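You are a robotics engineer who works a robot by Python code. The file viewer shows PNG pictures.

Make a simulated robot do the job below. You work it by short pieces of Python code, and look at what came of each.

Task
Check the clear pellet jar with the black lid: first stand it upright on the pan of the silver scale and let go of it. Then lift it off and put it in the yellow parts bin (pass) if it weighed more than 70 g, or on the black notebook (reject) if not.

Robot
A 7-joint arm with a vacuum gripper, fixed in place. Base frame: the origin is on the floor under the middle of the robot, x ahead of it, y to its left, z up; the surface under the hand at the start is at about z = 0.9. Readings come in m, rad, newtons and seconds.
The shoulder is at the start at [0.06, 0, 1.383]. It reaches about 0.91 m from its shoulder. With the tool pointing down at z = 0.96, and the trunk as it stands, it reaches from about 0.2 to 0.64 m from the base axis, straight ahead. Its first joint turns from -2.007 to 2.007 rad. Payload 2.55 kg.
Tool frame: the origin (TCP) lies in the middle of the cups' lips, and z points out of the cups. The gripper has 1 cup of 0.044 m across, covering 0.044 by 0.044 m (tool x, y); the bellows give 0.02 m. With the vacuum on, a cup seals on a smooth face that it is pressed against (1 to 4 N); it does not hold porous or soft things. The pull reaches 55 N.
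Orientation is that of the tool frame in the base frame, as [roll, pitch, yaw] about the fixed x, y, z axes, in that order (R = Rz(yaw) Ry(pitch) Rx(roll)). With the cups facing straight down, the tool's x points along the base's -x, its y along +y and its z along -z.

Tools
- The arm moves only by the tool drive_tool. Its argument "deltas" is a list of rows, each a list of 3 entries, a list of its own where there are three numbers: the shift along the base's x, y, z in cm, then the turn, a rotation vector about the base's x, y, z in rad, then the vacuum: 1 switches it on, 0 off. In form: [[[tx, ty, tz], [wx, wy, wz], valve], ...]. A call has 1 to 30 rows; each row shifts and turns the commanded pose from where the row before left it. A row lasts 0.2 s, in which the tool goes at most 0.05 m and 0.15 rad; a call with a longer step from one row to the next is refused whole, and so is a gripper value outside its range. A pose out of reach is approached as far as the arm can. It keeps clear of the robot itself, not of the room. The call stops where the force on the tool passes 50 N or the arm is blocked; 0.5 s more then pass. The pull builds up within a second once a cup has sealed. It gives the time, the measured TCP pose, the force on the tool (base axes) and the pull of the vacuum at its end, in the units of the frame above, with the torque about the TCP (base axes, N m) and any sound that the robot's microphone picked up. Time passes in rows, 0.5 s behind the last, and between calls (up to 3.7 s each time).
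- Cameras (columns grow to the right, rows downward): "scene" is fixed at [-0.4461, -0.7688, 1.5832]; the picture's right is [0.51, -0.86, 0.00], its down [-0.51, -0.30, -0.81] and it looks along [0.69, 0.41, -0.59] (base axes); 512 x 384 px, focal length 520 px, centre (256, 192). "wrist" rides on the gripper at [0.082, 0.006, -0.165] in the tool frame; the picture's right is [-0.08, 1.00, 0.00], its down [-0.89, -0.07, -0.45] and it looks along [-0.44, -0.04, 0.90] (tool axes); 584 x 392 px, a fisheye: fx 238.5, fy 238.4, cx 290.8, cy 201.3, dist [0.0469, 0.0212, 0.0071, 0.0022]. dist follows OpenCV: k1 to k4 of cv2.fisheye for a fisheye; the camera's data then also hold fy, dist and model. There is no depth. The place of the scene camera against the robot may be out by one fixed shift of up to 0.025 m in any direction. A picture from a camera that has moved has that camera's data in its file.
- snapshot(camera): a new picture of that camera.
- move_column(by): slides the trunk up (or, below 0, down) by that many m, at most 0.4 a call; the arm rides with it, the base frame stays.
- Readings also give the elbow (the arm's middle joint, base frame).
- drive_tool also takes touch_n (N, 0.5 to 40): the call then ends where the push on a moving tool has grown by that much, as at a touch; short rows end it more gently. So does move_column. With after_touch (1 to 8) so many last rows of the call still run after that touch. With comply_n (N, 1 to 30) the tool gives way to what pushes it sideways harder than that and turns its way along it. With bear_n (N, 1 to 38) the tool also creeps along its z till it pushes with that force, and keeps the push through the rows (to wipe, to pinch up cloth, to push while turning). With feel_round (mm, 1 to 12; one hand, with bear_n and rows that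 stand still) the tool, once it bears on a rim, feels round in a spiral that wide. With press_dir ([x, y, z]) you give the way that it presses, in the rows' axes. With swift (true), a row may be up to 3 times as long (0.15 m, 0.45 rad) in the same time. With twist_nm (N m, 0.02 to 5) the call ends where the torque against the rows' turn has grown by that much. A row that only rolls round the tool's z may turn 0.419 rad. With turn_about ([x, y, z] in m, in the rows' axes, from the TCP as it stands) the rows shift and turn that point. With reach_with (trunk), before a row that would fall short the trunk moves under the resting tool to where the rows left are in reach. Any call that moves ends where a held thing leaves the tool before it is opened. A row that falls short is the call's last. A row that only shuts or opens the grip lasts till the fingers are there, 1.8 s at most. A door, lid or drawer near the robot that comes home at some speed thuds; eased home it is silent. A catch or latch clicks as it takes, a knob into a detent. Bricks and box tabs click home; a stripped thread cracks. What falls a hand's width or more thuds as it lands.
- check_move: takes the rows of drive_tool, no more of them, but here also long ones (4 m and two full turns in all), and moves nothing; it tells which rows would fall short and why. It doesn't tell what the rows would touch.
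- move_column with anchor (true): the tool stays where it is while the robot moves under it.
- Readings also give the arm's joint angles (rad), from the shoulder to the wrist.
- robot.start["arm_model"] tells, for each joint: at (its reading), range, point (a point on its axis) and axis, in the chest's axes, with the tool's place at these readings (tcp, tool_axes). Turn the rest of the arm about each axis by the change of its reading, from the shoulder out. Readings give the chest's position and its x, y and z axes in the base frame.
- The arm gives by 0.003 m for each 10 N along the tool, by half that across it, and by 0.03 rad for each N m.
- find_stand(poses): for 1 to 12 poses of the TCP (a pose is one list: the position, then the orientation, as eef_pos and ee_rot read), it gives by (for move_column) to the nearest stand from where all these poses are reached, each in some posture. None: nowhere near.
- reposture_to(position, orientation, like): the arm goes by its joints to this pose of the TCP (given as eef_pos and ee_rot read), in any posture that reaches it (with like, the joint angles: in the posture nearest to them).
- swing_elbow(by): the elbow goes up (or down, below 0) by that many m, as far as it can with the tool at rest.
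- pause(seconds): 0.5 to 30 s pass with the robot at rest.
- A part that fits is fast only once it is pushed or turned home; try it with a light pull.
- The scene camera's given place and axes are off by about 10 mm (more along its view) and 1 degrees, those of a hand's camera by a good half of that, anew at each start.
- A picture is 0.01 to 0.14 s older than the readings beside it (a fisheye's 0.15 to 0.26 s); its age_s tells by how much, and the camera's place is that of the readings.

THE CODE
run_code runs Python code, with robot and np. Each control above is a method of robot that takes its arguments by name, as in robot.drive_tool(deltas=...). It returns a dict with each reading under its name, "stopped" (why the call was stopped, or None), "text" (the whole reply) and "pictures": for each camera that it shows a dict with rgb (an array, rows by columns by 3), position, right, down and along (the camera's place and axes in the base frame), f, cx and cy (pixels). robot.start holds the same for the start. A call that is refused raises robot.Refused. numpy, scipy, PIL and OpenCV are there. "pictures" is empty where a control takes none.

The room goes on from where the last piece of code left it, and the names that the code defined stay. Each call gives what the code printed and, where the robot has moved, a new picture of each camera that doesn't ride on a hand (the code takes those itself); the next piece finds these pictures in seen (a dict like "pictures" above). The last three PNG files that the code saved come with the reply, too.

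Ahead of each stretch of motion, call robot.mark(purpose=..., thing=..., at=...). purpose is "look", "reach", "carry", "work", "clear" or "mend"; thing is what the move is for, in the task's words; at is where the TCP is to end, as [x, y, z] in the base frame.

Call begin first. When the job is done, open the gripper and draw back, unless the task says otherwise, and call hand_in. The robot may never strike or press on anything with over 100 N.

Request:
begin()

```text
The code runs in /workdir/runs/start0.
clock: 0.0
eef_pos: [0.2954, -0.2651, 1.2582]
ee_rot: [-3.141, 0.001, 3.141]
ft_force: [0.1, -0.4, -0.5]
wrist_torque: [0.06, -0.03, -0.03]
pull: 0.1
joint angles: [0.843, 0.11, 0.054, 2.035, 0.0, 0.942, -0.843]
elbow: [0.1121, -0.0593, 1.686]
trunk travel left (down, up): [-0.935, 0.055]
chest position: [0.0001, 0.0003, 1.3839]
chest axes: [[1.0, 0.0, 0.0], [0.0, 1.0, -0.0002], [0.0, 0.0002, 1.0]]
at 0 s; pictures: scene
```

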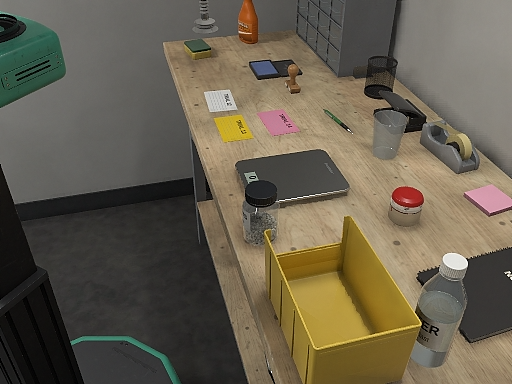

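```python
from PIL import Image
import cv2
print(robot.start.keys())
print(robot.start['arm_model'])
s=robot.snapshot(camera='scene'); w=robot.snapshot(camera='wrist')
S=s['pictures']['scene']; W=w['pictures']['wrist']
for p in (S,W): print({k:v for k,v in p.items() if k!='rgb'})
Image.fromarray(S['rgb']).resize((1536,1152),Image.LANCZOS).save('s0.png')
Image.fromarray(W['rgb']).resize((1752,1176),Image.LANCZOS).save('w0.png')
print(w['text'])
```

```text
dict_keys(['stopped', 'text', 'clock', 'eef_pos', 'ee_rot', 'ft_force', 'wrist_torque', 'pull', 'joint angles', 'elbow', 'trunk travel left (down, up)', 'chest position', 'chest axes', 'pictures', 'arm_model'])
{'at': [0.84387, 0.11013, 0.05341, 2.03523, 0.0, 0.943, -0.84387], 'range': [[-1.95477, 1.95477], [-0.31416, 2.70526], [-0.45379, 1.65806], [0.03491, 2.56563], [-2.86234, 2.86234], [-2.00713, 0.95993], [-3.00197, 3.00197]], 'point': [[0.06, -0.0003, -0.0998], [0.06, -0.0003, 0.0002], [0.0714, -0.0132, 0.1561], [0.1118, -0.0587, 0.3051], [0.1802, -0.1356, 0.2746], [0.2959, -0.2656, 0.1482], [0.2959, -0.2656, 0.0782]], 'axis': [[0.0, 0.0002, -1.0], [0.7472, 0.6646, 0.0002], [0.7472, 0.6646, 0.0002], [0.7472, 0.6646, 0.0002], [0.5379, -0.6046, -0.5875], [0.7472, 0.6646, 0.0001], [0.0, 0.0002, -1.0]], 'slides': [False, False, False, False, False, False, False], 'tcp': [0.2959, -0.2655, -0.1248], 'tool_axes': [[-1.0, 0.0, 0.0], [0.0, 1.0, 0.0002], [0.0, 0.0002, -1.0]]}
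{'position': array([-0.4461, -0.7688,  1.5832]), 'right': array([ 0.5089, -0.8608,  0.    ]), 'down': array([-0.5104, -0.3017, -0.8053]), 'along': array([ 0.6932,  0.4098, -0.5929]), 'f': 519.5, 'cx': 256.0, 'cy': 192.0, 'age_s': 0.06}
{'position': array([ 0.2121, -0.2591,  1.4234]), 'right': array([0.0809, 0.9967, 0.0012]), 'down': array([ 0.8931, -0.0731,  0.4439]), 'along': array([ 0.4425, -0.0349, -0.8961]), 'f': 238.5, 'cx': 290.8, 'cy': 201.3, 'fy': 238.4, 'dist': array([0.0469, 0.0212, 0.0071, 0.0022]), 'model': 'fisheye', 'age_s': 0.174}
taken
at 0 s; pictures: s0.png, w0.png
```

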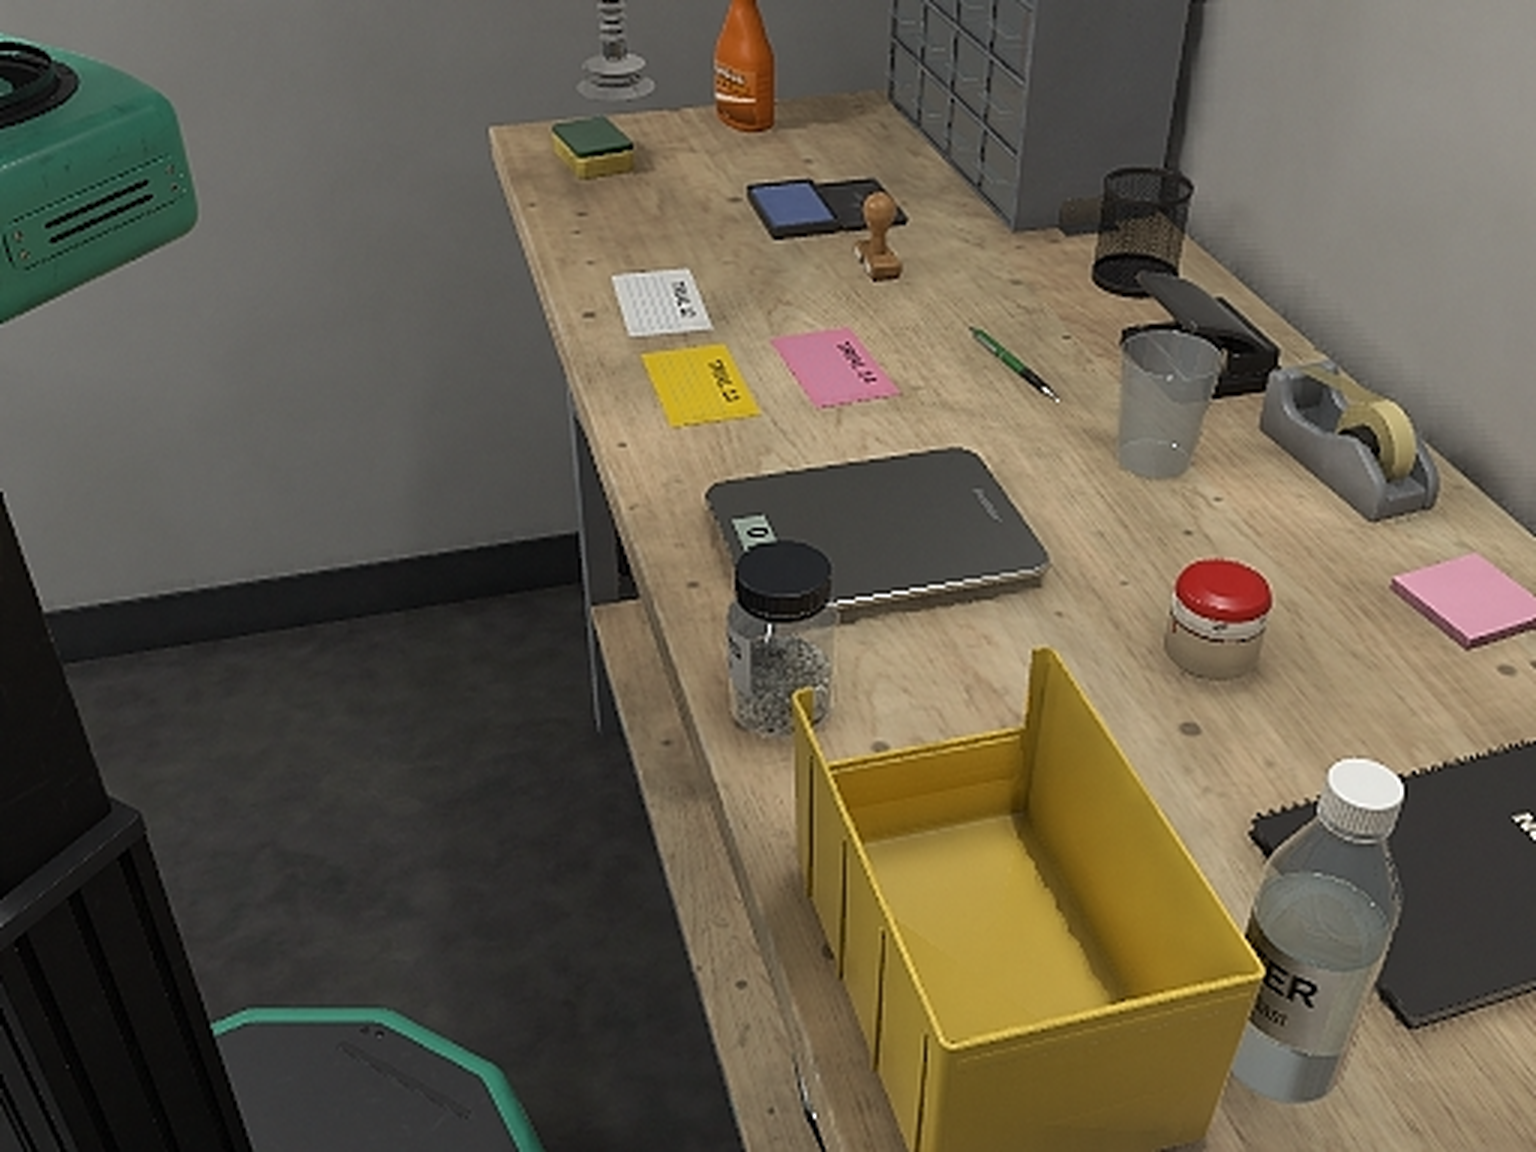

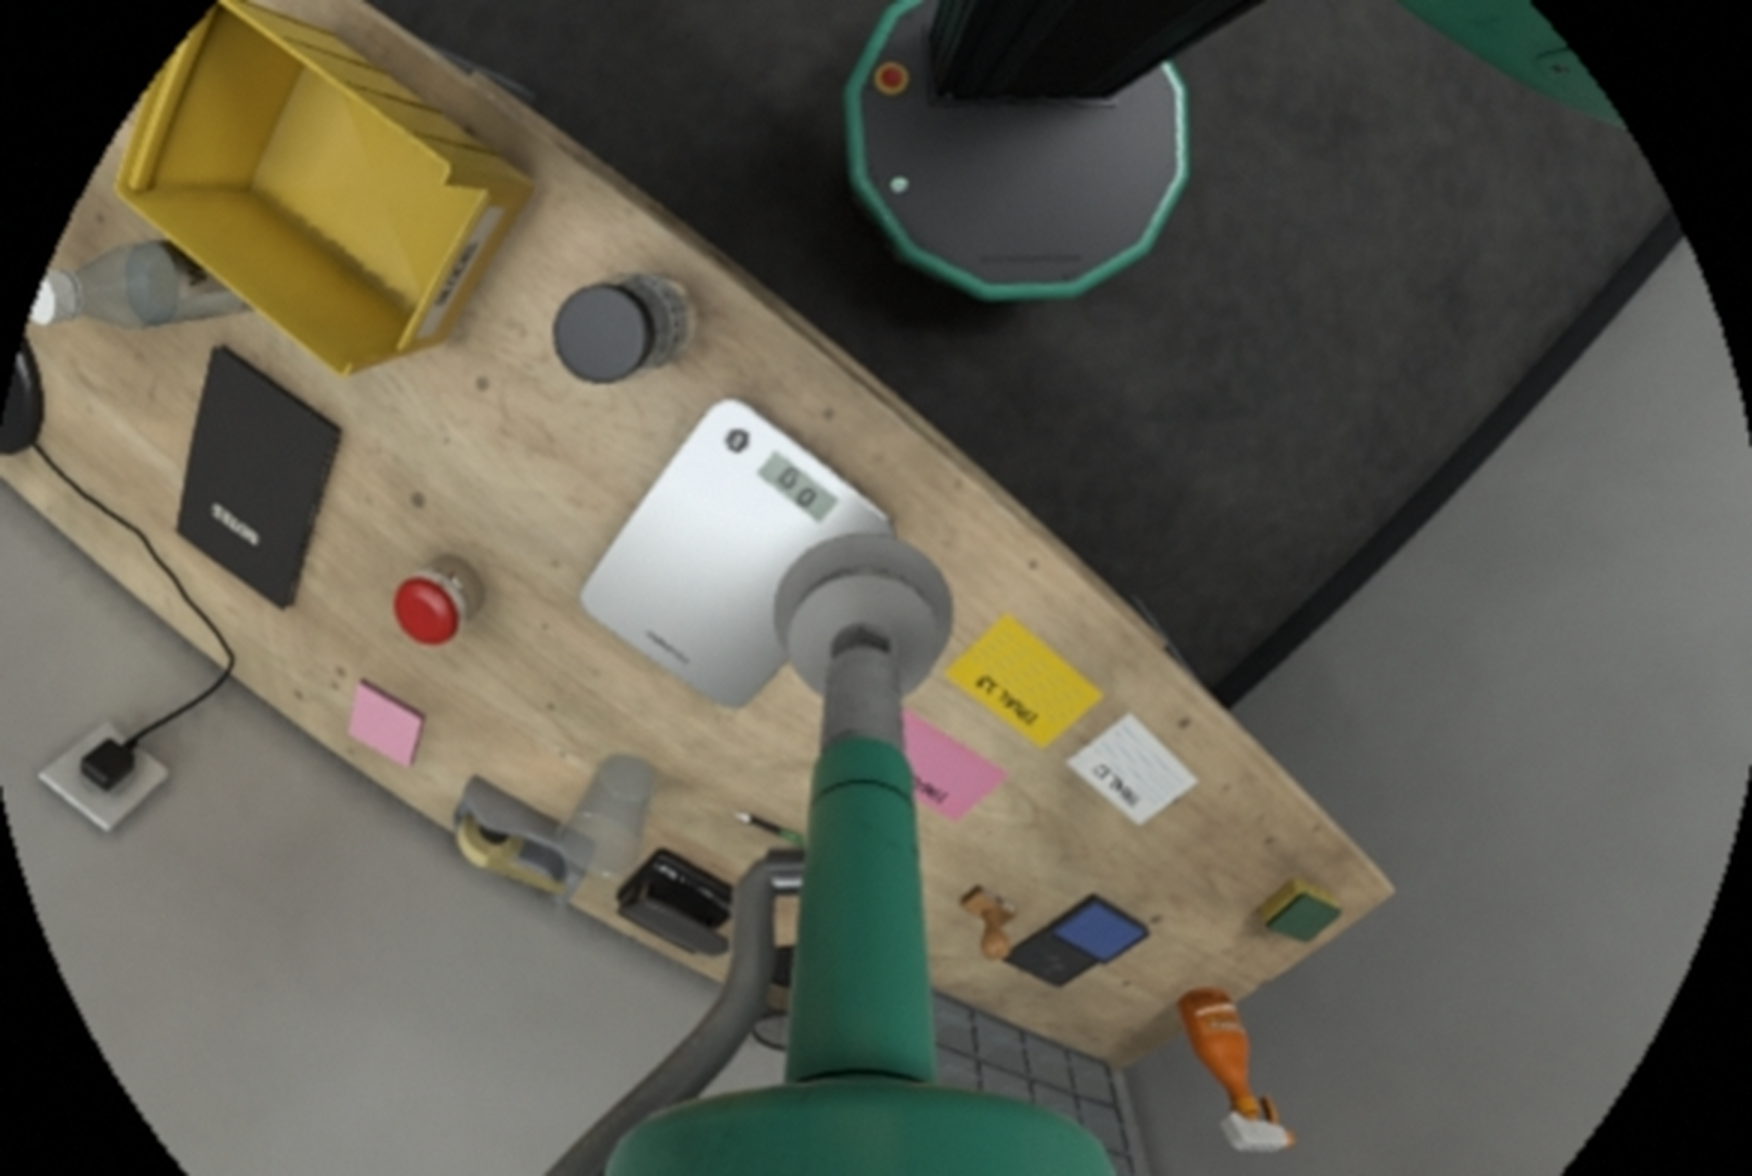

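```python
def ray(P,u,v):
    if P.get('model')=='fisheye':
        K=np.array([[P['f'],0,P['cx']],[0,P['fy'],P['cy']],[0,0,1]])
        x=(u-P['cx'])/P['f']; y=(v-P['cy'])/P['fy']; td=np.hypot(x,y); k=P['dist']
        th=td
        for _ in range(30):
            fv=th*(1+k[0]*th**2+k[1]*th**4+k[2]*th**6+k[3]*th**8)-td
            dv=1+3*k[0]*th**2+5*k[1]*th**4+7*k[2]*th**6+9*k[3]*th**8
            th-=fv/dv
        d=np.array([np.sin(th)*x/td,np.sin(th)*y/td,np.cos(th)])
    else:
        d=np.array([(u-P['cx'])/P['f'],(v-P['cy'])/P['f'],1.])
    D=d[0]*np.array(P['right'])+d[1]*np.array(P['down'])+d[2]*np.array(P['along'])
    return np.array(P['position']),D/np.linalg.norm(D)
def proj(P,X):
    d=np.array(X)-P['position']; c=np.array([d@P['right'],d@P['down'],d@P['along']])
    if P.get('model')=='fisheye':
        r=np.hypot(c[0],c[1]); th=np.arctan2(r,c[2]); k=P['dist']
        td=th*(1+k[0]*th**2+k[1]*th**4+k[2]*th**6+k[3]*th**8)
        return np.array([P['cx']+P['f']*td*c[0]/r,P['cy']+P['fy']*td*c[1]/r])
    return np.array([P['cx']+P['f']*c[0]/c[2],P['cy']+P['f']*c[1]/c[2]])
def onz(P,u,v,z):
    o,d=ray(P,u,v); return o+d*(z-o[2])/d[2]
def tri(*rs):
    A=np.zeros((3,3));b=np.zeros(3)
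    for o,d in rs:
        M=np.eye(3)-np.outer(d,d);A+=M;b+=M@o
    X=np.linalg.solve(A,b)
    return X,[np.linalg.norm(np.cross(X-o,d)) for o,d in rs]
def d3(U,V): return (U+.5)/3-.5,(V+.5)/3-.5
def crop(P,box,k,name):
    im=Image.fromarray(P['rgb']).crop(box); im.resize((im.width*k,im.height*k),Image.BICUBIC).save(name)
np.set_printoptions(precision=4,suppress=True)
pairs={'lid':((783,568),(601,333)),'red':((1223,587),(426,610)),'yel1':((642,353),(1008,614)),'yel2':((724,345),(1103,695)),
'ycorner_a':((672,427),(1008,614)),'yc_b':((642,353),(1103,695)),'yc_c':((724,345),(1046,747)),'yc_d':((761,415),(945,668)),
'tablecorner':((489,128),(1394,888)),'knot':((1190,729),(418,499)),'knot2':((879,746),(482,384)),'knot3':((693,584),(828,413)),
'bin_far_top':((1043,650),(346,374)),'bin_near_top':((803,692),(447,166)),'bin_back_far':((1260,975),(120,186)),'bin_back_near':((945,1047),(222,0)),
'nb1':((1252,830),(340,430)),'nb2':((1413,1025),(220,348)),'cup':((615,88),(863,620))}
for n,(a,b) in pairs.items():
    X,e=tri(ray(S,*d3(*a)),ray(W,*d3(*b))); print(n,X,np.round(e,4))
print(proj(S,robot.start['eef_pos'])*3+1,proj(W,robot.start['eef_pos'])*3+1)
crop(S,(220,135,370,260),8,'a.png'); crop(W,(165,75,315,245),7,'b.png')
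```

```text
lid [ 0.2181 -0.3991  1.0358] [0.0122 0.0122]
red [ 0.3997 -0.6137  0.9857] [0.0057 0.0057]
yel1 [ 0.4004 -0.1801  1.0385] [0.0187 0.0187]
yel2 [ 0.5606 -0.108   0.9428] [0.0179 0.0179]
ycorner_a [ 0.4529 -0.1651  0.9427] [0.0163 0.0163]
yc_b [ 0.5259 -0.0877  0.9547] [0.0171 0.0171]
yc_c [ 0.5746 -0.1356  0.9543] [0.0144 0.0144]
yc_d [ 0.4947 -0.2184  0.9489] [0.0125 0.0125]
tablecorner [0.8069 0.2886 0.9874] [0.0245 0.0245]
knot [ 0.3247 -0.6285  0.9296] [0.0084 0.0084]
knot2 [ 0.2172 -0.497   0.9611] [0.043 0.043]
knot3 [ 0.2944 -0.2861  0.9318] [0.0153 0.0153]
bin_far_top [ 0.2121 -0.5651  1.0468] [0.0104 0.0104]
bin_near_top [ 0.1131 -0.4707  1.0453] [0.0104 0.0104]
bin_back_far [ 0.054  -0.731   1.0396] [0.0072 0.0072]
bin_back_near [-0.0377 -0.6269  1.0234] [0.0103 0.0103]
nb1 [ 0.258  -0.6878  0.929 ] [0.0081 0.0081]
nb2 [ 0.167  -0.7996  0.9253] [0.0081 0.0081]
cup [ 0.271  -0.2577  1.2881] [0.0134 0.0134]
[673.0175 118.3758] [875.5666 610.7015]
at 0 s; pictures: a.png, b.png
```

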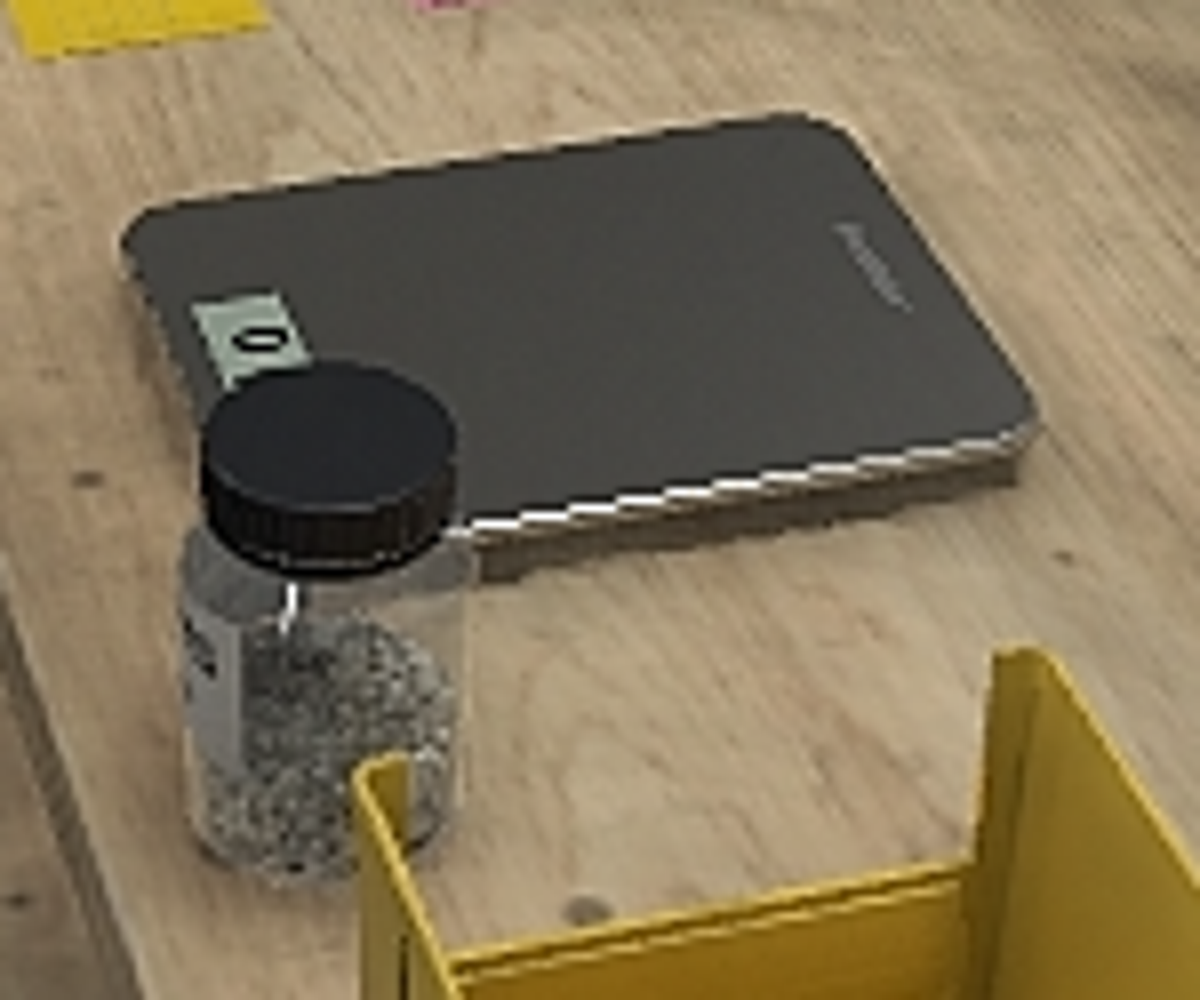

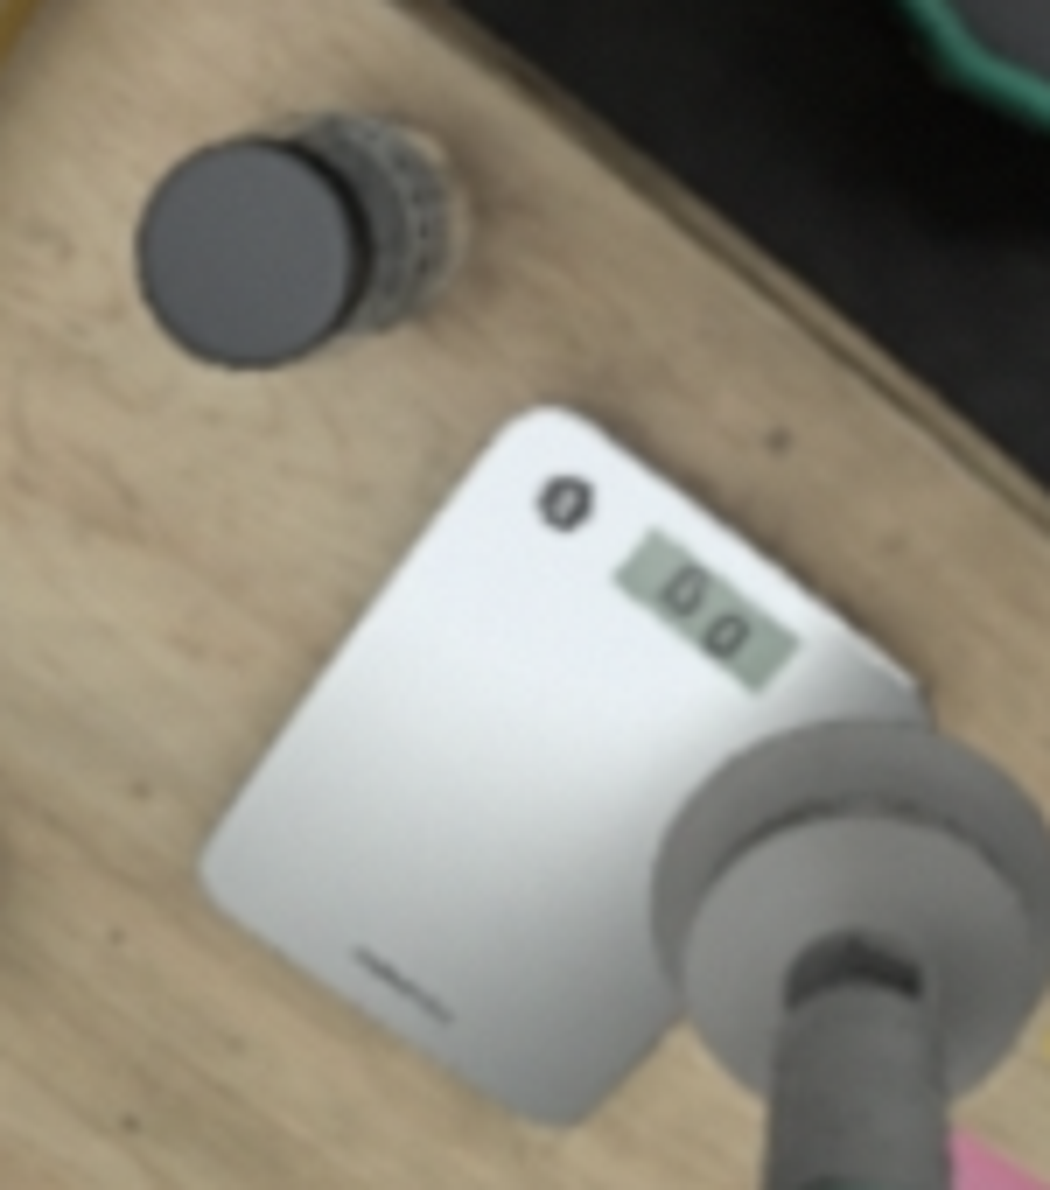

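```python
from PIL import ImageDraw
def tiles(P,pts,name,h=12,k=10,cols=6):
    n=len(pts); rows=(n+cols-1)//cols
    out=Image.new('RGB',(cols*2*h*k,rows*2*h*k))
    for i,(nm,(u,v)) in enumerate(pts.items()):
        u0,v0=int(round(u))-h,int(round(v))-h
        im=Image.fromarray(P['rgb']).crop((u0,v0,u0+2*h,v0+2*h)).resize((2*h*k,2*h*k),Image.BICUBIC)
        d=ImageDraw.Draw(im); x=(u-u0+.5)*k; y=(v-v0+.5)*k
        d.ellipse((x-2,y-2,x+2,y+2),fill=(0,255,255)); d.text((3,3),f"{nm} {u:.1f},{v:.1f}",fill=(255,0,0))
        d.rectangle((0,0,2*h*k-1,2*h*k-1),outline=(255,255,255))
        out.paste(im,((i%cols)*2*h*k,(i//cols)*2*h*k))
    out.save(name)
pairs={'lid':((783,568),(601,333)),'red':((1223,587),(426,610)),
'ya':((672,427),(1008,614)),'yb':((642,353),(1103,695)),'yc':((724,345),(1046,747)),'yd':((761,415),(945,668)),
'wa':((630,337),(1131,713)),'wb':((612,274),(1197,781)),'wc':((690,268),(1140,825)),'wd':((713,329),(1067,763)),
'pb':((772,337),(1008,774)),'pc':((848,328),(958,820)),
'tablecorner':((489,128),(1394,888)),'knot':((1190,729),(418,499)),'knot2':((879,746),(482,384)),'knot3':((693,584),(828,413)),'knot4':((588,314),(1184,722)),'knot5':((622,444),(1033,565)),
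'bin_far_top':((1043,650),(346,374)),'bin_near_top':((803,692),(447,166)),'bin_back_far':((1260,975),(120,186)),
'nb1':((1252,830),(340,430)),'nb2':((1413,1025),(220,348)),'disp1':((732,519),(838,501)),'disp2':((765,515),(821,523)),'logo':((987,505),(668,648)),
'post1':((1392,582),(424,715)),'post2':((1470,642),(360,682)),'post3':((1473,553),(412,766))}
PS={n:d3(*a) for n,(a,b) in pairs.items()}; PW={n:d3(*b) for n,(a,b) in pairs.items()}
tiles(S,PS,'a.png'); tiles(W,PW,'b.png')
crop(S,(180,0,230,45),20,'c.png')
```

```text
at 0 s; pictures: a.png, b.png, c.png
```

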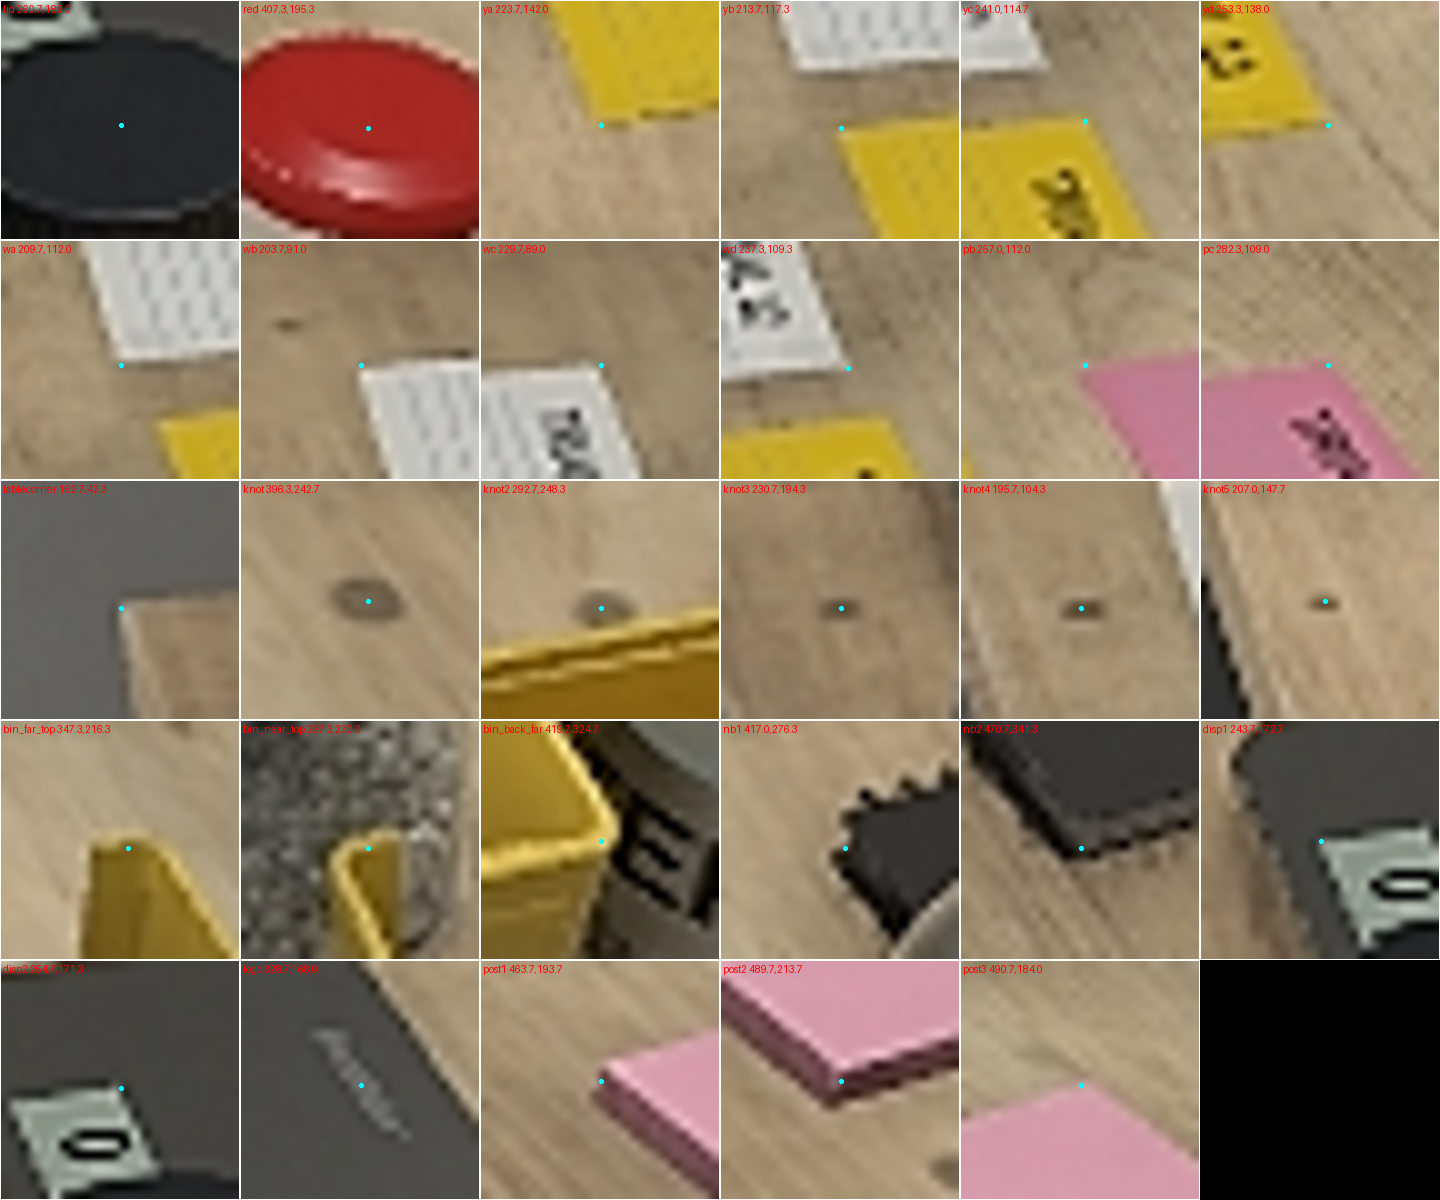

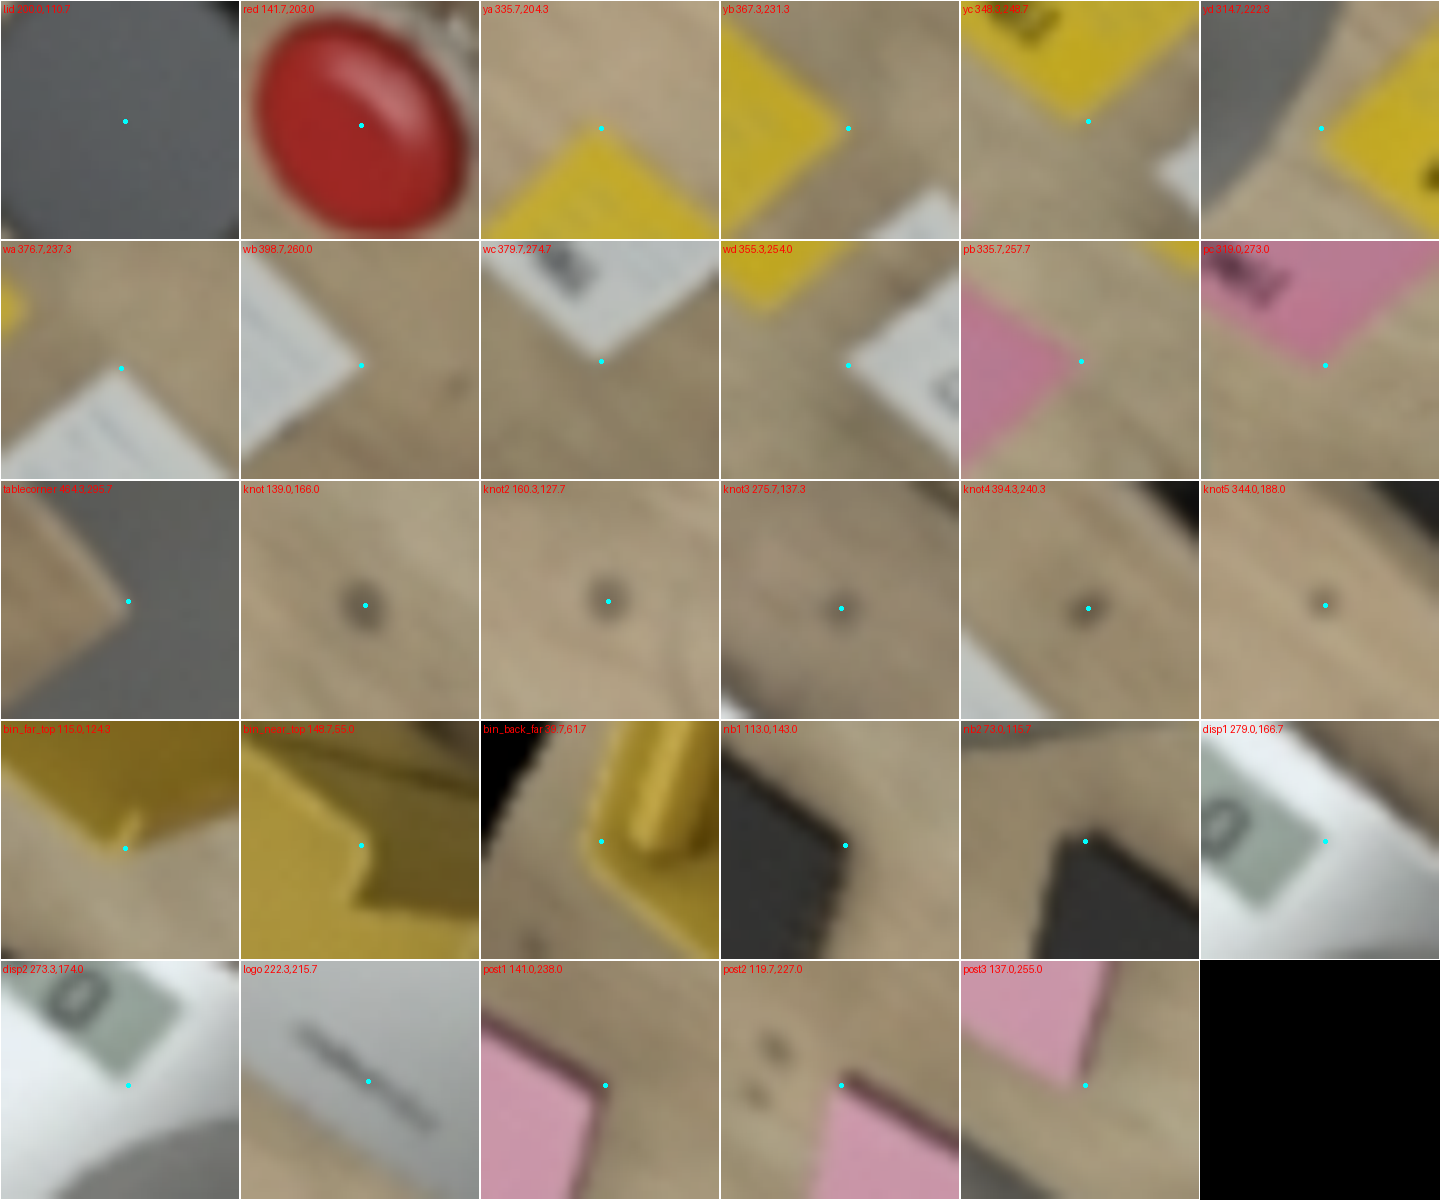

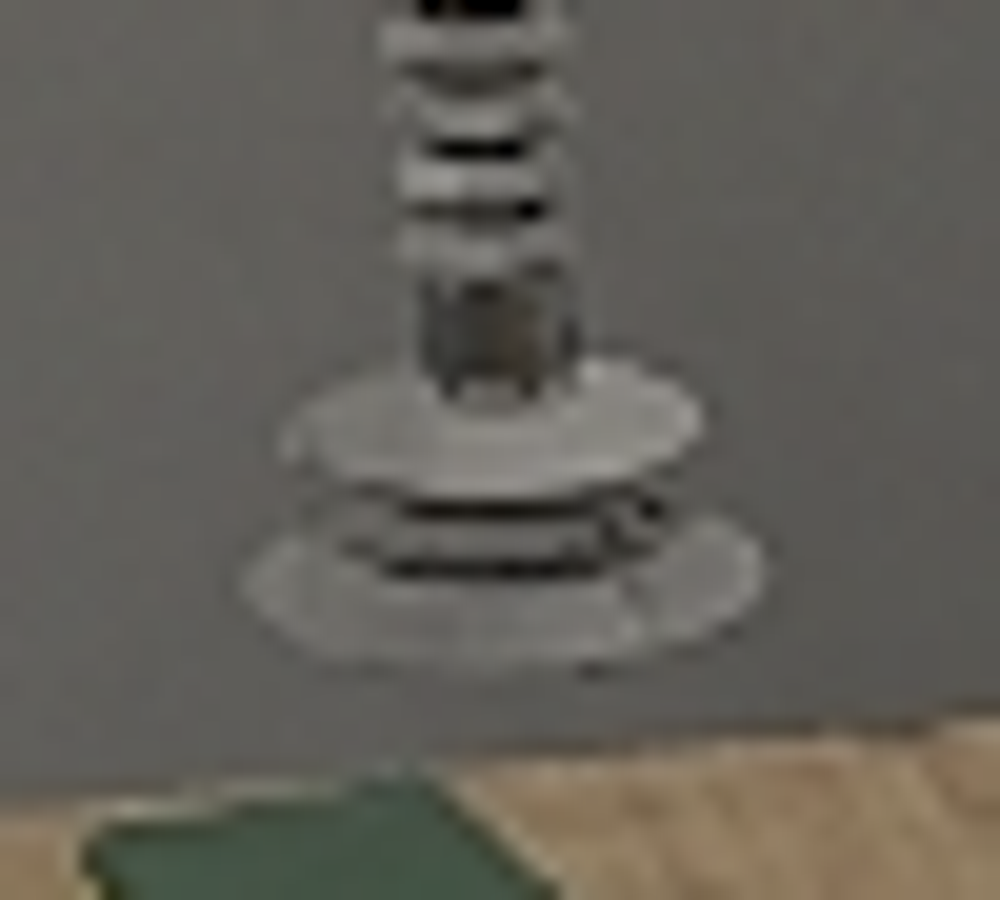

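```python
from scipy.optimize import least_squares
from scipy.spatial.transform import Rotation as Rot
from scipy.ndimage import map_coordinates
PW.update({'ya':(335.3,203.8),'yc':(347.6,248.9),'yd':(314.2,223.2),'wa':(376.3,237.0),'pc':(318.4,273.4),'pb':(335.7,257.9),'tablecorner':(464.4,296.4),'knot':(138.7,166.1),'disp2':(272.8,174.0),'disp1':(279.0,166.4),'logo':(222.1,215.4),'post1':(139.9,239.3),'post2':(118.9,227.2),'post3':(135.6,255.7)})
PS.update({'wa':(209.5,111.7),'wb':(203.4,91.3),'wc':(229.5,89.2),'pb':(256.3,112.4),'tablecorner':(162.4,41.8),'post1':(463.3,192.2),'post2':(489.5,212.9),'post3':(490.9,183.3),'yb':(213.2,117.5),'knot2':(293.0,248.5)})
table=['ya','yb','yc','yd','wa','wb','wc','wd','pb','pc','tablecorner','knot','knot3','knot4','knot5']
other=['lid','red','disp1','disp2','logo','post1','post2','post3']
def pose(r): return np.array(r['eef_pos']),Rot.from_euler('xyz',r['ee_rot']).as_matrix()
W['tool']=pose(robot.start)
def corrS(P,x):
    Q=dict(P); R=Rot.from_rotvec(x[3:6]).as_matrix(); Q['position']=P['position']+x[:3]
    for k in('right','down','along'): Q[k]=R@P[k]
    return Q
def corrW(P,x):
    Q=dict(P); T=P['tool'][1]; R=Rot.from_rotvec(T@x[3:6]).as_matrix(); Q['position']=P['position']+T@x[:3]
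    for k in('right','down','along'): Q[k]=R@P[k]
    return Q
def edges(P,c,r0,r1,angs,fn):
    img=fn(P['rgb'].astype(float)); out=[]
    for a in np.radians(angs):
        rs=np.arange(r0,r1,0.1); v=map_coordinates(img,[c[1]+rs*np.sin(a),c[0]+rs*np.cos(a)],order=3)
        g=np.convolve(np.gradient(v),np.ones(9)/9,'same'); r=rs[np.argmax(g)]
        out.append((c[0]+r*np.cos(a),c[1]+r*np.sin(a)))
    return np.array(out)
cupE=edges(W,(286.8,204),23,33,list(range(-185,-70,10))+list(range(-55,15,10)),lambda i:i[...,0])
def showpts(P,box,k,pts,name):
    im=Image.fromarray(P['rgb']).crop(box); im=im.resize((im.width*k,im.height*k),Image.BICUBIC); d=ImageDraw.Draw(im)
    for u,v in pts:
        x=(u-box[0]+.5)*k;y=(v-box[1]+.5)*k; d.ellipse((x-2,y-2,x+2,y+2),fill=(255,0,0))
    im.save(name)
showpts(W,(245,165,330,245),10,cupE,'a.png')
def res(x):
    s=corrS(S,x[:6]); w=corrW(W,x[6:12]); zt=x[12]; r=[]; i=13
    for n in table:
        X=np.r_[x[i:i+2],zt]; i+=2
        r+=list((proj(s,X)-PS[n])/.4)+list((proj(w,X)-PW[n])/.4)
    for n in other:
        X=x[i:i+3]; i+=3
        r+=list((proj(s,X)-PS[n])/.6)+list((proj(w,X)-PW[n])/.6)
    t=W['tool'][0]
    r+=list((proj(s,t)-(204.75,28.4))/.6)
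    for u,v in cupE: r.append((np.linalg.norm(onz(w,u,v,t[2])-t)-0.022)/.0006)
    r+=list(x[:3]/.016)+list(x[3:6]/.012)+list(x[6:9]/.004)+list(x[9:12]/.007)+[(zt-.9)/.02]
    return np.array(r)
x0=np.r_[np.zeros(12),.9,np.concatenate([onz(W,*PW[n],.9)[:2] for n in table]),np.concatenate([tri(ray(S,*PS[n]),ray(W,*PW[n]))[0] for n in other])]
f=least_squares(res,x0,loss='soft_l1'); x=f.x; sd=np.sqrt(np.diag(np.linalg.inv(f.jac.T@f.jac)))
print(x[:13],sd[:13]); print(np.round(f.fun,1))
i=13+2*len(table)
for n in other: print(n,x[i:i+3],sd[i:i+3]); i+=3
Sc=corrS(S,x[:6]); Wc=corrW(W,x[6:12])
```

```text
[ 0.013  -0.0094 -0.0144 -0.0073  0.0042 -0.0177 -0.0026  0.0023  0.0088
 -0.0025 -0.0033 -0.0019  0.8986] [0.0115 0.0087 0.0065 0.0037 0.0046 0.007  0.001  0.0009 0.002  0.0043
 0.0055 0.0068 0.0064]
[-0.2  0.  -0.2  0.2  0.4  0.8  0.6  0.1 -0.4 -0.8 -0.6 -0.1 -0.7  0.6
 -0.3  0.8 -0.2  0.6  0.   0.4  0.2  0.4  0.4  0.1 -0.6 -0.7 -0.8 -0.
 -0.1 -0.7 -0.3 -0.3  0.3  0.6  0.5  0.1 -0.  -0.4 -0.1 -0.2  0.1  0.
  0.1 -0.1  0.1 -0.   0.2 -0.2  0.2 -0.   0.2 -0.2  0.4  0.2  0.4 -0.1
  0.1 -0.6 -0.  -0.4 -0.5  0.2 -0.3  0.4 -0.7  0.6 -0.6  1.3  0.6 -0.2
  0.4 -0.4 -0.2  0.1 -0.2  0.2  0.2 -0.1  0.2 -0.2  0.1 -0.1  0.1 -0.1
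  0.1 -0.1  0.1 -0.2  0.  -0.   0.  -0.1  0.4 -0.3  0.6  0.3  0.3  0.3
  0.  -0.2 -0.2  0.  -0.2 -0.2 -0.   0.5  0.1 -0.2 -0.1 -0.1  0.2  0.4
  0.5  0.8 -0.6 -0.9 -0.6  0.4 -1.5 -0.7  0.6  2.2 -0.4 -0.5 -0.3 -0.1]
lid [ 0.2314 -0.413   1.0087] [0.0022 0.0027 0.0048]
red [ 0.4218 -0.637   0.9531] [0.0051 0.0063 0.0061]
disp1 [ 0.3745 -0.2928  0.918 ] [0.0034 0.0021 0.0063]
disp2 [ 0.3924 -0.3092  0.9161] [0.0035 0.0021 0.0063]
logo [ 0.4879 -0.4463  0.9157] [0.005  0.0037 0.0065]
post1 [ 0.5549 -0.7275  0.9092] [0.0069 0.008  0.0069]
post2 [ 0.5106 -0.7886  0.9085] [0.0066 0.0089 0.0069]
post3 [ 0.6156 -0.7727  0.9108] [0.0079 0.0089 0.007 ]
at 0 s; pictures: a.png
```

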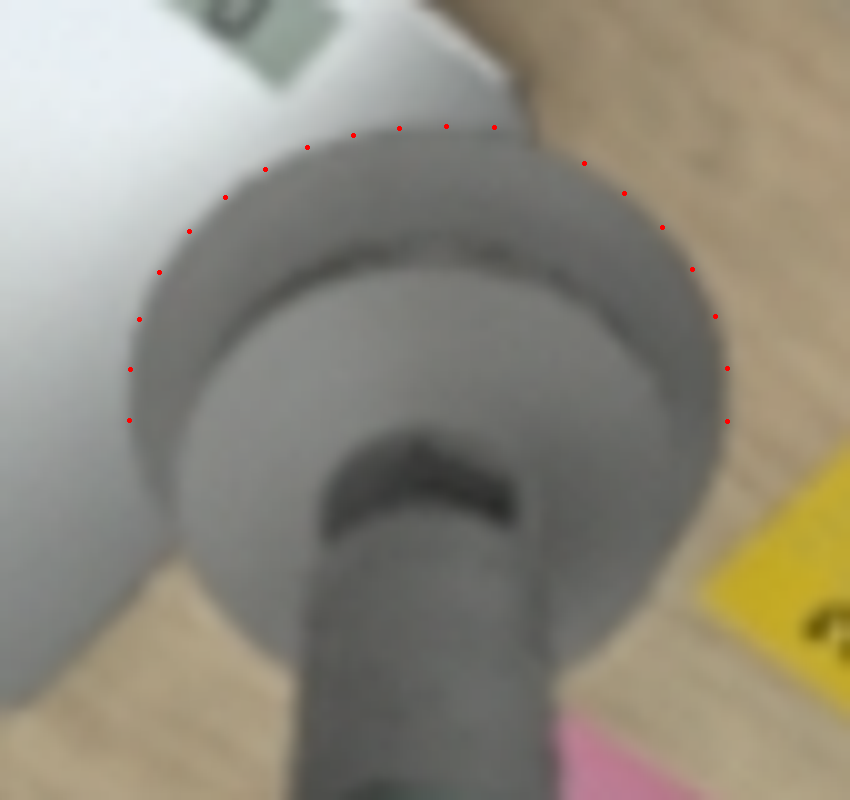

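```python
def ortho(P,z,xr,yr,res_,name):
    xs=np.arange(xr[1],xr[0],-res_); ys=np.arange(yr[1],yr[0],-res_)
    Y,X=np.meshgrid(ys,xs); d=np.stack([X,Y,np.full_like(X,z)],-1)-P['position']
    a,b,c=d@P['right'],d@P['down'],d@P['along']
    if P.get('model')=='fisheye':
        r=np.hypot(a,b); th=np.arctan2(r,c); k=P['dist']; td=th*(1+k[0]*th**2+k[1]*th**4+k[2]*th**6+k[3]*th**8)
        u=P['cx']+P['f']*td*a/r; v=P['cy']+P['fy']*td*b/r
    else: u=P['cx']+P['f']*a/c; v=P['cy']+P['f']*b/c
    im=Image.fromarray(cv2.remap(P['rgb'],u.astype('f4'),v.astype('f4'),cv2.INTER_CUBIC)); dr=ImageDraw.Draw(im)
    for gx in np.arange(np.ceil(xr[0]*10)/10,xr[1],.1):
        yy=(xr[1]-gx)/res_; dr.line((0,yy,im.width,yy),fill=(0,200,255)); dr.text((2,yy+2),f"x{gx:.1f}",fill=(255,0,0))
    for gy in np.arange(np.ceil(yr[0]*10)/10,yr[1],.1):
        xx=(yr[1]-gy)/res_; dr.line((xx,0,xx,im.height),fill=(0,200,255)); dr.text((xx+2,2),f"y{gy:.1f}",fill=(255,0,0))
    im.save(name)
ortho(Wc,.91,(-.1,.62),(-1.05,-.15),.0008,'a.png'); ortho(Sc,.917,(-.1,.62),(-1.05,-.15),.0008,'b.png')
for n in ['bin_far_top','bin_near_top','bin_back_far','nb1','nb2']: print(n,tri(ray(Sc,*PS[n]),ray(Wc,*PW[n])))
print('bin_back_near',tri(ray(Sc,*d3(945,1047)),ray(Wc,*d3(222,0))))
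print('bottle cap',tri(ray(Sc,*d3(1366,783)),ray(Wc,*d3(38,298))))
print('lid width',np.linalg.norm(onz(Sc,*d3(735,570),1.009)-onz(Sc,*d3(832,568),1.009)))
dn=[np.pi,0,np.pi]
for n,p in {'jar':[.231,-.413,1.0],'scale':[.435,-.39,1.02],'bin':[.095,-.615,1.01],'binup':[.095,-.615,1.18],'nb':[.29,-.83,1.01]}.items():
    print(n,robot.find_stand(poses=[p+dn])['text'])
print(robot.check_move(deltas=[[[-6.4,-14.8,-18],[0,0,0],0],[[0,0,-7.5],[0,0,0],0],[[0,0,6],[0,0,0],0],[[20.4,2.3,0],[0,0,0],0],[[0,0,-4],[0,0,0],0],[[0,0,16],[0,0,0],0],[[-34,-22.5,0],[0,0,0],0],[[0,0,-17],[0,0,0],0]])['text'])
```

```text
bin_far_top (array([ 0.2227, -0.584 ,  1.0219]), [np.float64(0.0012119842423706543), np.float64(0.0012119842423705797)])
bin_near_top (array([ 0.1215, -0.4852,  1.0232]), [np.float64(0.0015968670477678746), np.float64(0.0015968670477678993)])
bin_back_far (array([ 0.0587, -0.7484,  1.0207]), [np.float64(0.0008045442565901889), np.float64(0.0008045442565903062)])
nb1 (array([ 0.2705, -0.7091,  0.9009]), [np.float64(0.0001966856119185705), np.float64(0.00019668561191855962)])
nb2 (array([ 0.1753, -0.8206,  0.9008]), [np.float64(0.0006295261568127822), np.float64(0.0006295261568127227)])
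bin_back_near (array([-0.0326, -0.6408,  1.0055]), [np.float64(5.590949140971851e-05), np.float64(5.5909491409914764e-05)])
bottle cap (array([ 0.1239, -0.7643,  1.0903]), [np.float64(1.5250216466978582e-05), np.float64(1.5250216466796776e-05)])
lid width 0.058666378452004925
jar by: 0.0
scale by: -0.1
bin by: None
binup by: None
nb by: None
would fall short: row 6, 7, 8 (row 6: joint 6 at its end (1 is at the shoulder); short by 0.044 m and 0.0 rad; no clear posture reaches the last pose from here; it does with the tool turned by [-0.262, 0.0, 0.0] rad about the base axes; with reach_with the robot looks for a place from which the rows are in reach)
at 0 s; pictures: scene, a.png, b.png
```

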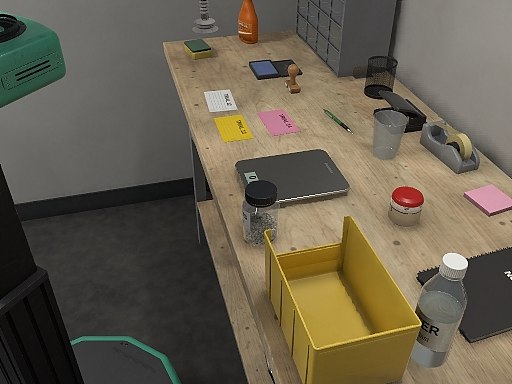

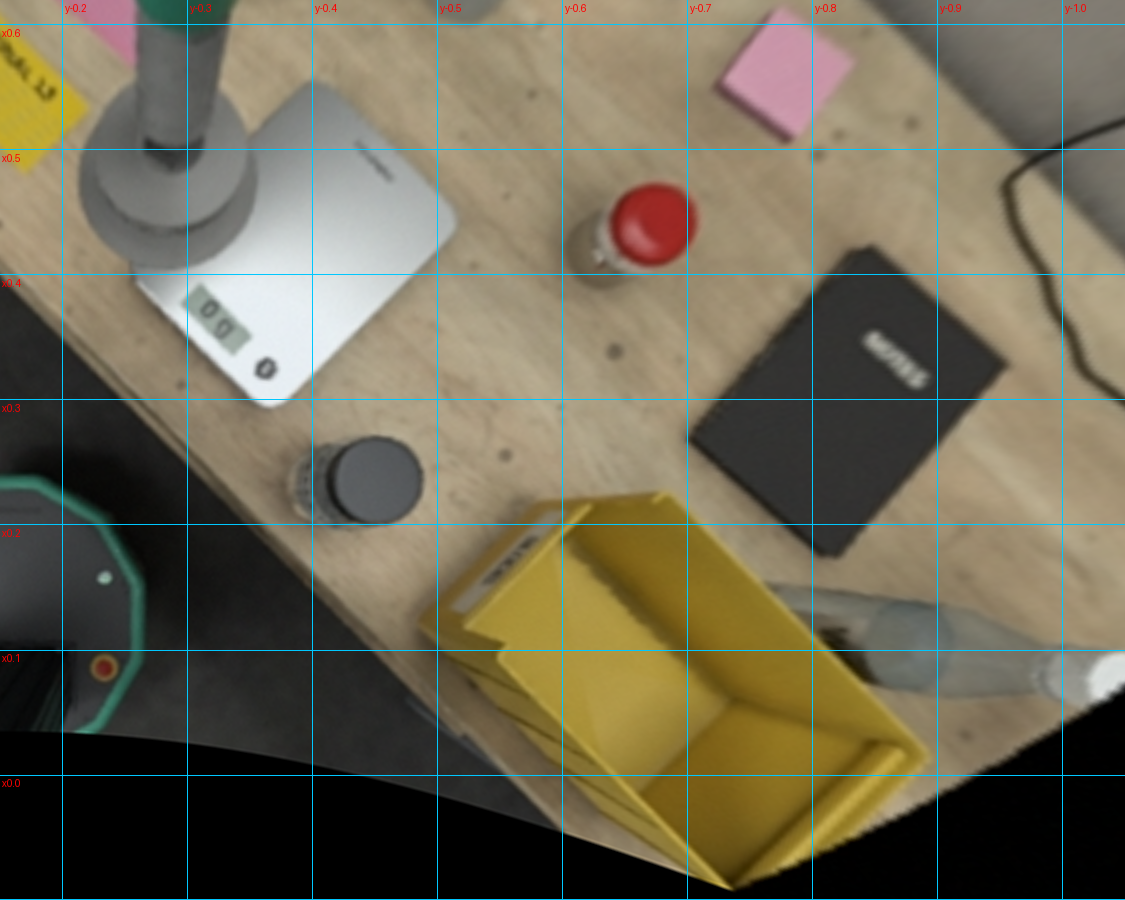

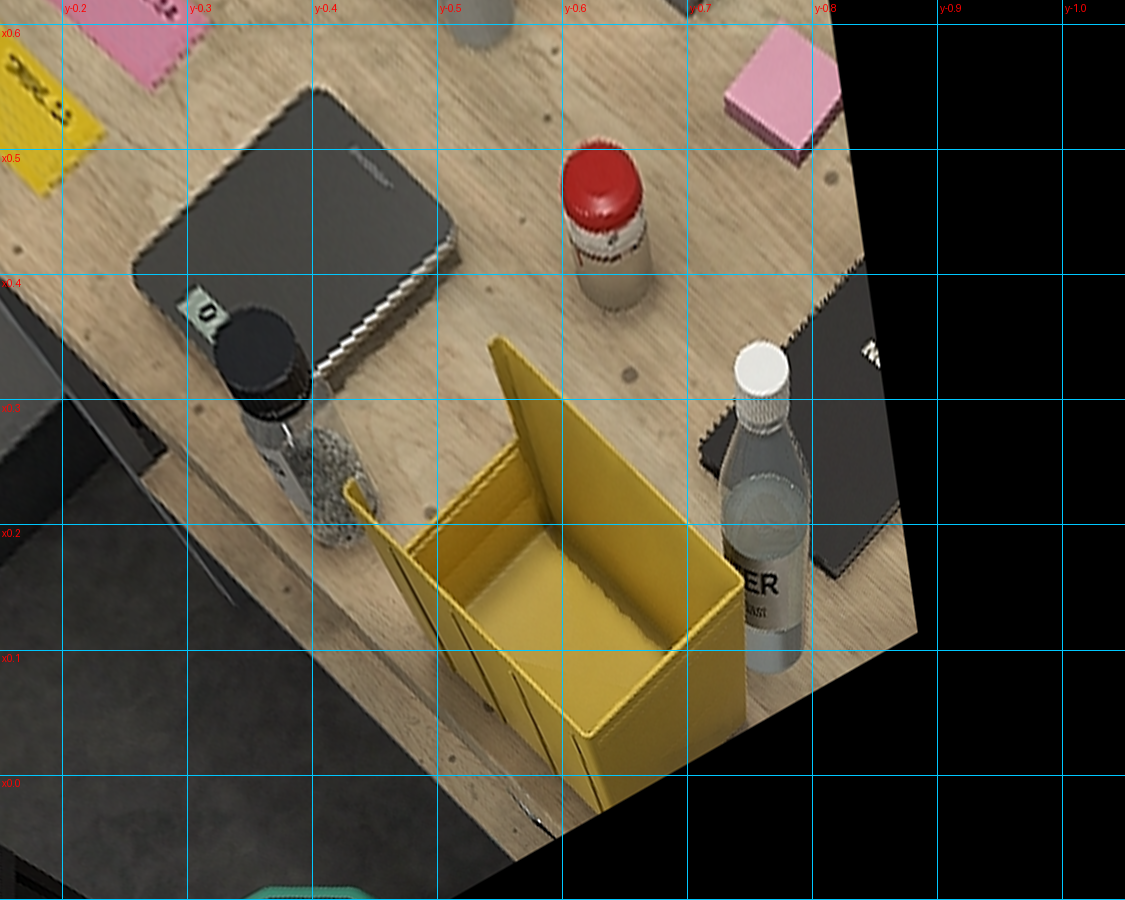

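```python
crop(S,(250,200,430,384),7,'a.png'); crop(W,(30,0,190,140),8,'b.png')
A=np.array([.2227,-.584]);B=np.array([.1215,-.4852])
for n,p in {'fn':(797,697),'ff':(1048,650),'bf':(1262,972),'bn':(945,1047),'flange_n':(812,689),'flange_f':(1033,652)}.items(): print(n,onz(Sc,*d3(*p),1.022))
print('lip far',tri(ray(Sc,*d3(1024,729)),ray(Wc,*d3(404,349))))
def chk(pts,start=None):
    p=np.array(robot.start['eef_pos'] if start is None else start); rows=[]
    for q in pts:
        q=np.array(q); rows.append([list((q-p)*100),[0,0,0],0]); p=q
    return robot.check_move(deltas=rows)['text']
base=[[.231,-.413,1.06],[.231,-.413,1.005],[.231,-.413,1.06],[.43,-.393,1.06],[.43,-.393,1.025],[.43,-.393,1.07]]
print(chk(base))
for tgt in ([.12,-.565],[.126,-.58],[.115,-.57],[.122,-.555]):
  for z in (1.09,1.11):
    print(tgt,z,chk(base+[[.21,-.475,z],tgt+[z],tgt+[1.005]]))
  print(robot.find_stand(poses=[tgt+[1.01]+dn])['text'],robot.find_stand(poses=[tgt+[1.10]+dn])['text'])
```

```text
fn [ 0.119  -0.4846  1.022 ]
ff [ 0.2225 -0.586   1.022 ]
bf [ 0.0604 -0.7493  1.022 ]
bn [-0.0443 -0.6448  1.022 ]
flange_n [ 0.1287 -0.4885  1.022 ]
flange_f [ 0.2167 -0.5794  1.022 ]
lip far (array([ 0.2178, -0.5793,  0.9634]), [np.float64(0.0007587451875831301), np.float64(0.0007587451875832713)])
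every row is in reach
[0.12, -0.565] 1.09 every row is in reach
[0.12, -0.565] 1.11 would fall short: row 8 (row 8: joint 6 at its end (1 is at the shoulder); short by 0.014 m and 0.0 rad; another posture of the arm reaches the last pose; with reach_with the robot looks for a place from which the rows are in reach)
by: 0.0 by: None
[0.126, -0.58] 1.09 would fall short: row 8 (row 8: joint 6 at its end (1 is at the shoulder); short by 0.02 m and 0.0 rad; another posture of the arm reaches the last pose; with reach_with the robot looks for a place from which the rows are in reach)
[0.126, -0.58] 1.11 would fall short: row 8, 9 (row 8: joint 6 at its end (1 is at the shoulder); short by 0.035 m and 0.0 rad; another posture of the arm reaches the last pose; with reach_with the robot looks for a place from which the rows are in reach)
by: 0.0 by: None
[0.115, -0.57] 1.09 would fall short: row 8 (row 8: joint 6 at its end (1 is at the shoulder); short by 0.005 m and 0.0 rad; another posture of the arm reaches the last pose; with reach_with the robot looks for a place from which the rows are in reach)
[0.115, -0.57] 1.11 would fall short: row 8 (row 8: joint 3, 6 at its end (1 is at the shoulder); short by 0.013 m and 0.017 rad; another posture of the arm reaches the last pose; with reach_with the robot looks for a place from which the rows are in reach)
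by: 0.0 by: None
[0.122, -0.555] 1.09 every row is in reach
[0.122, -0.555] 1.11 every row is in reach
by: -0.1 by: 0.0
at 0 s; pictures: scene, a.png, b.png
```

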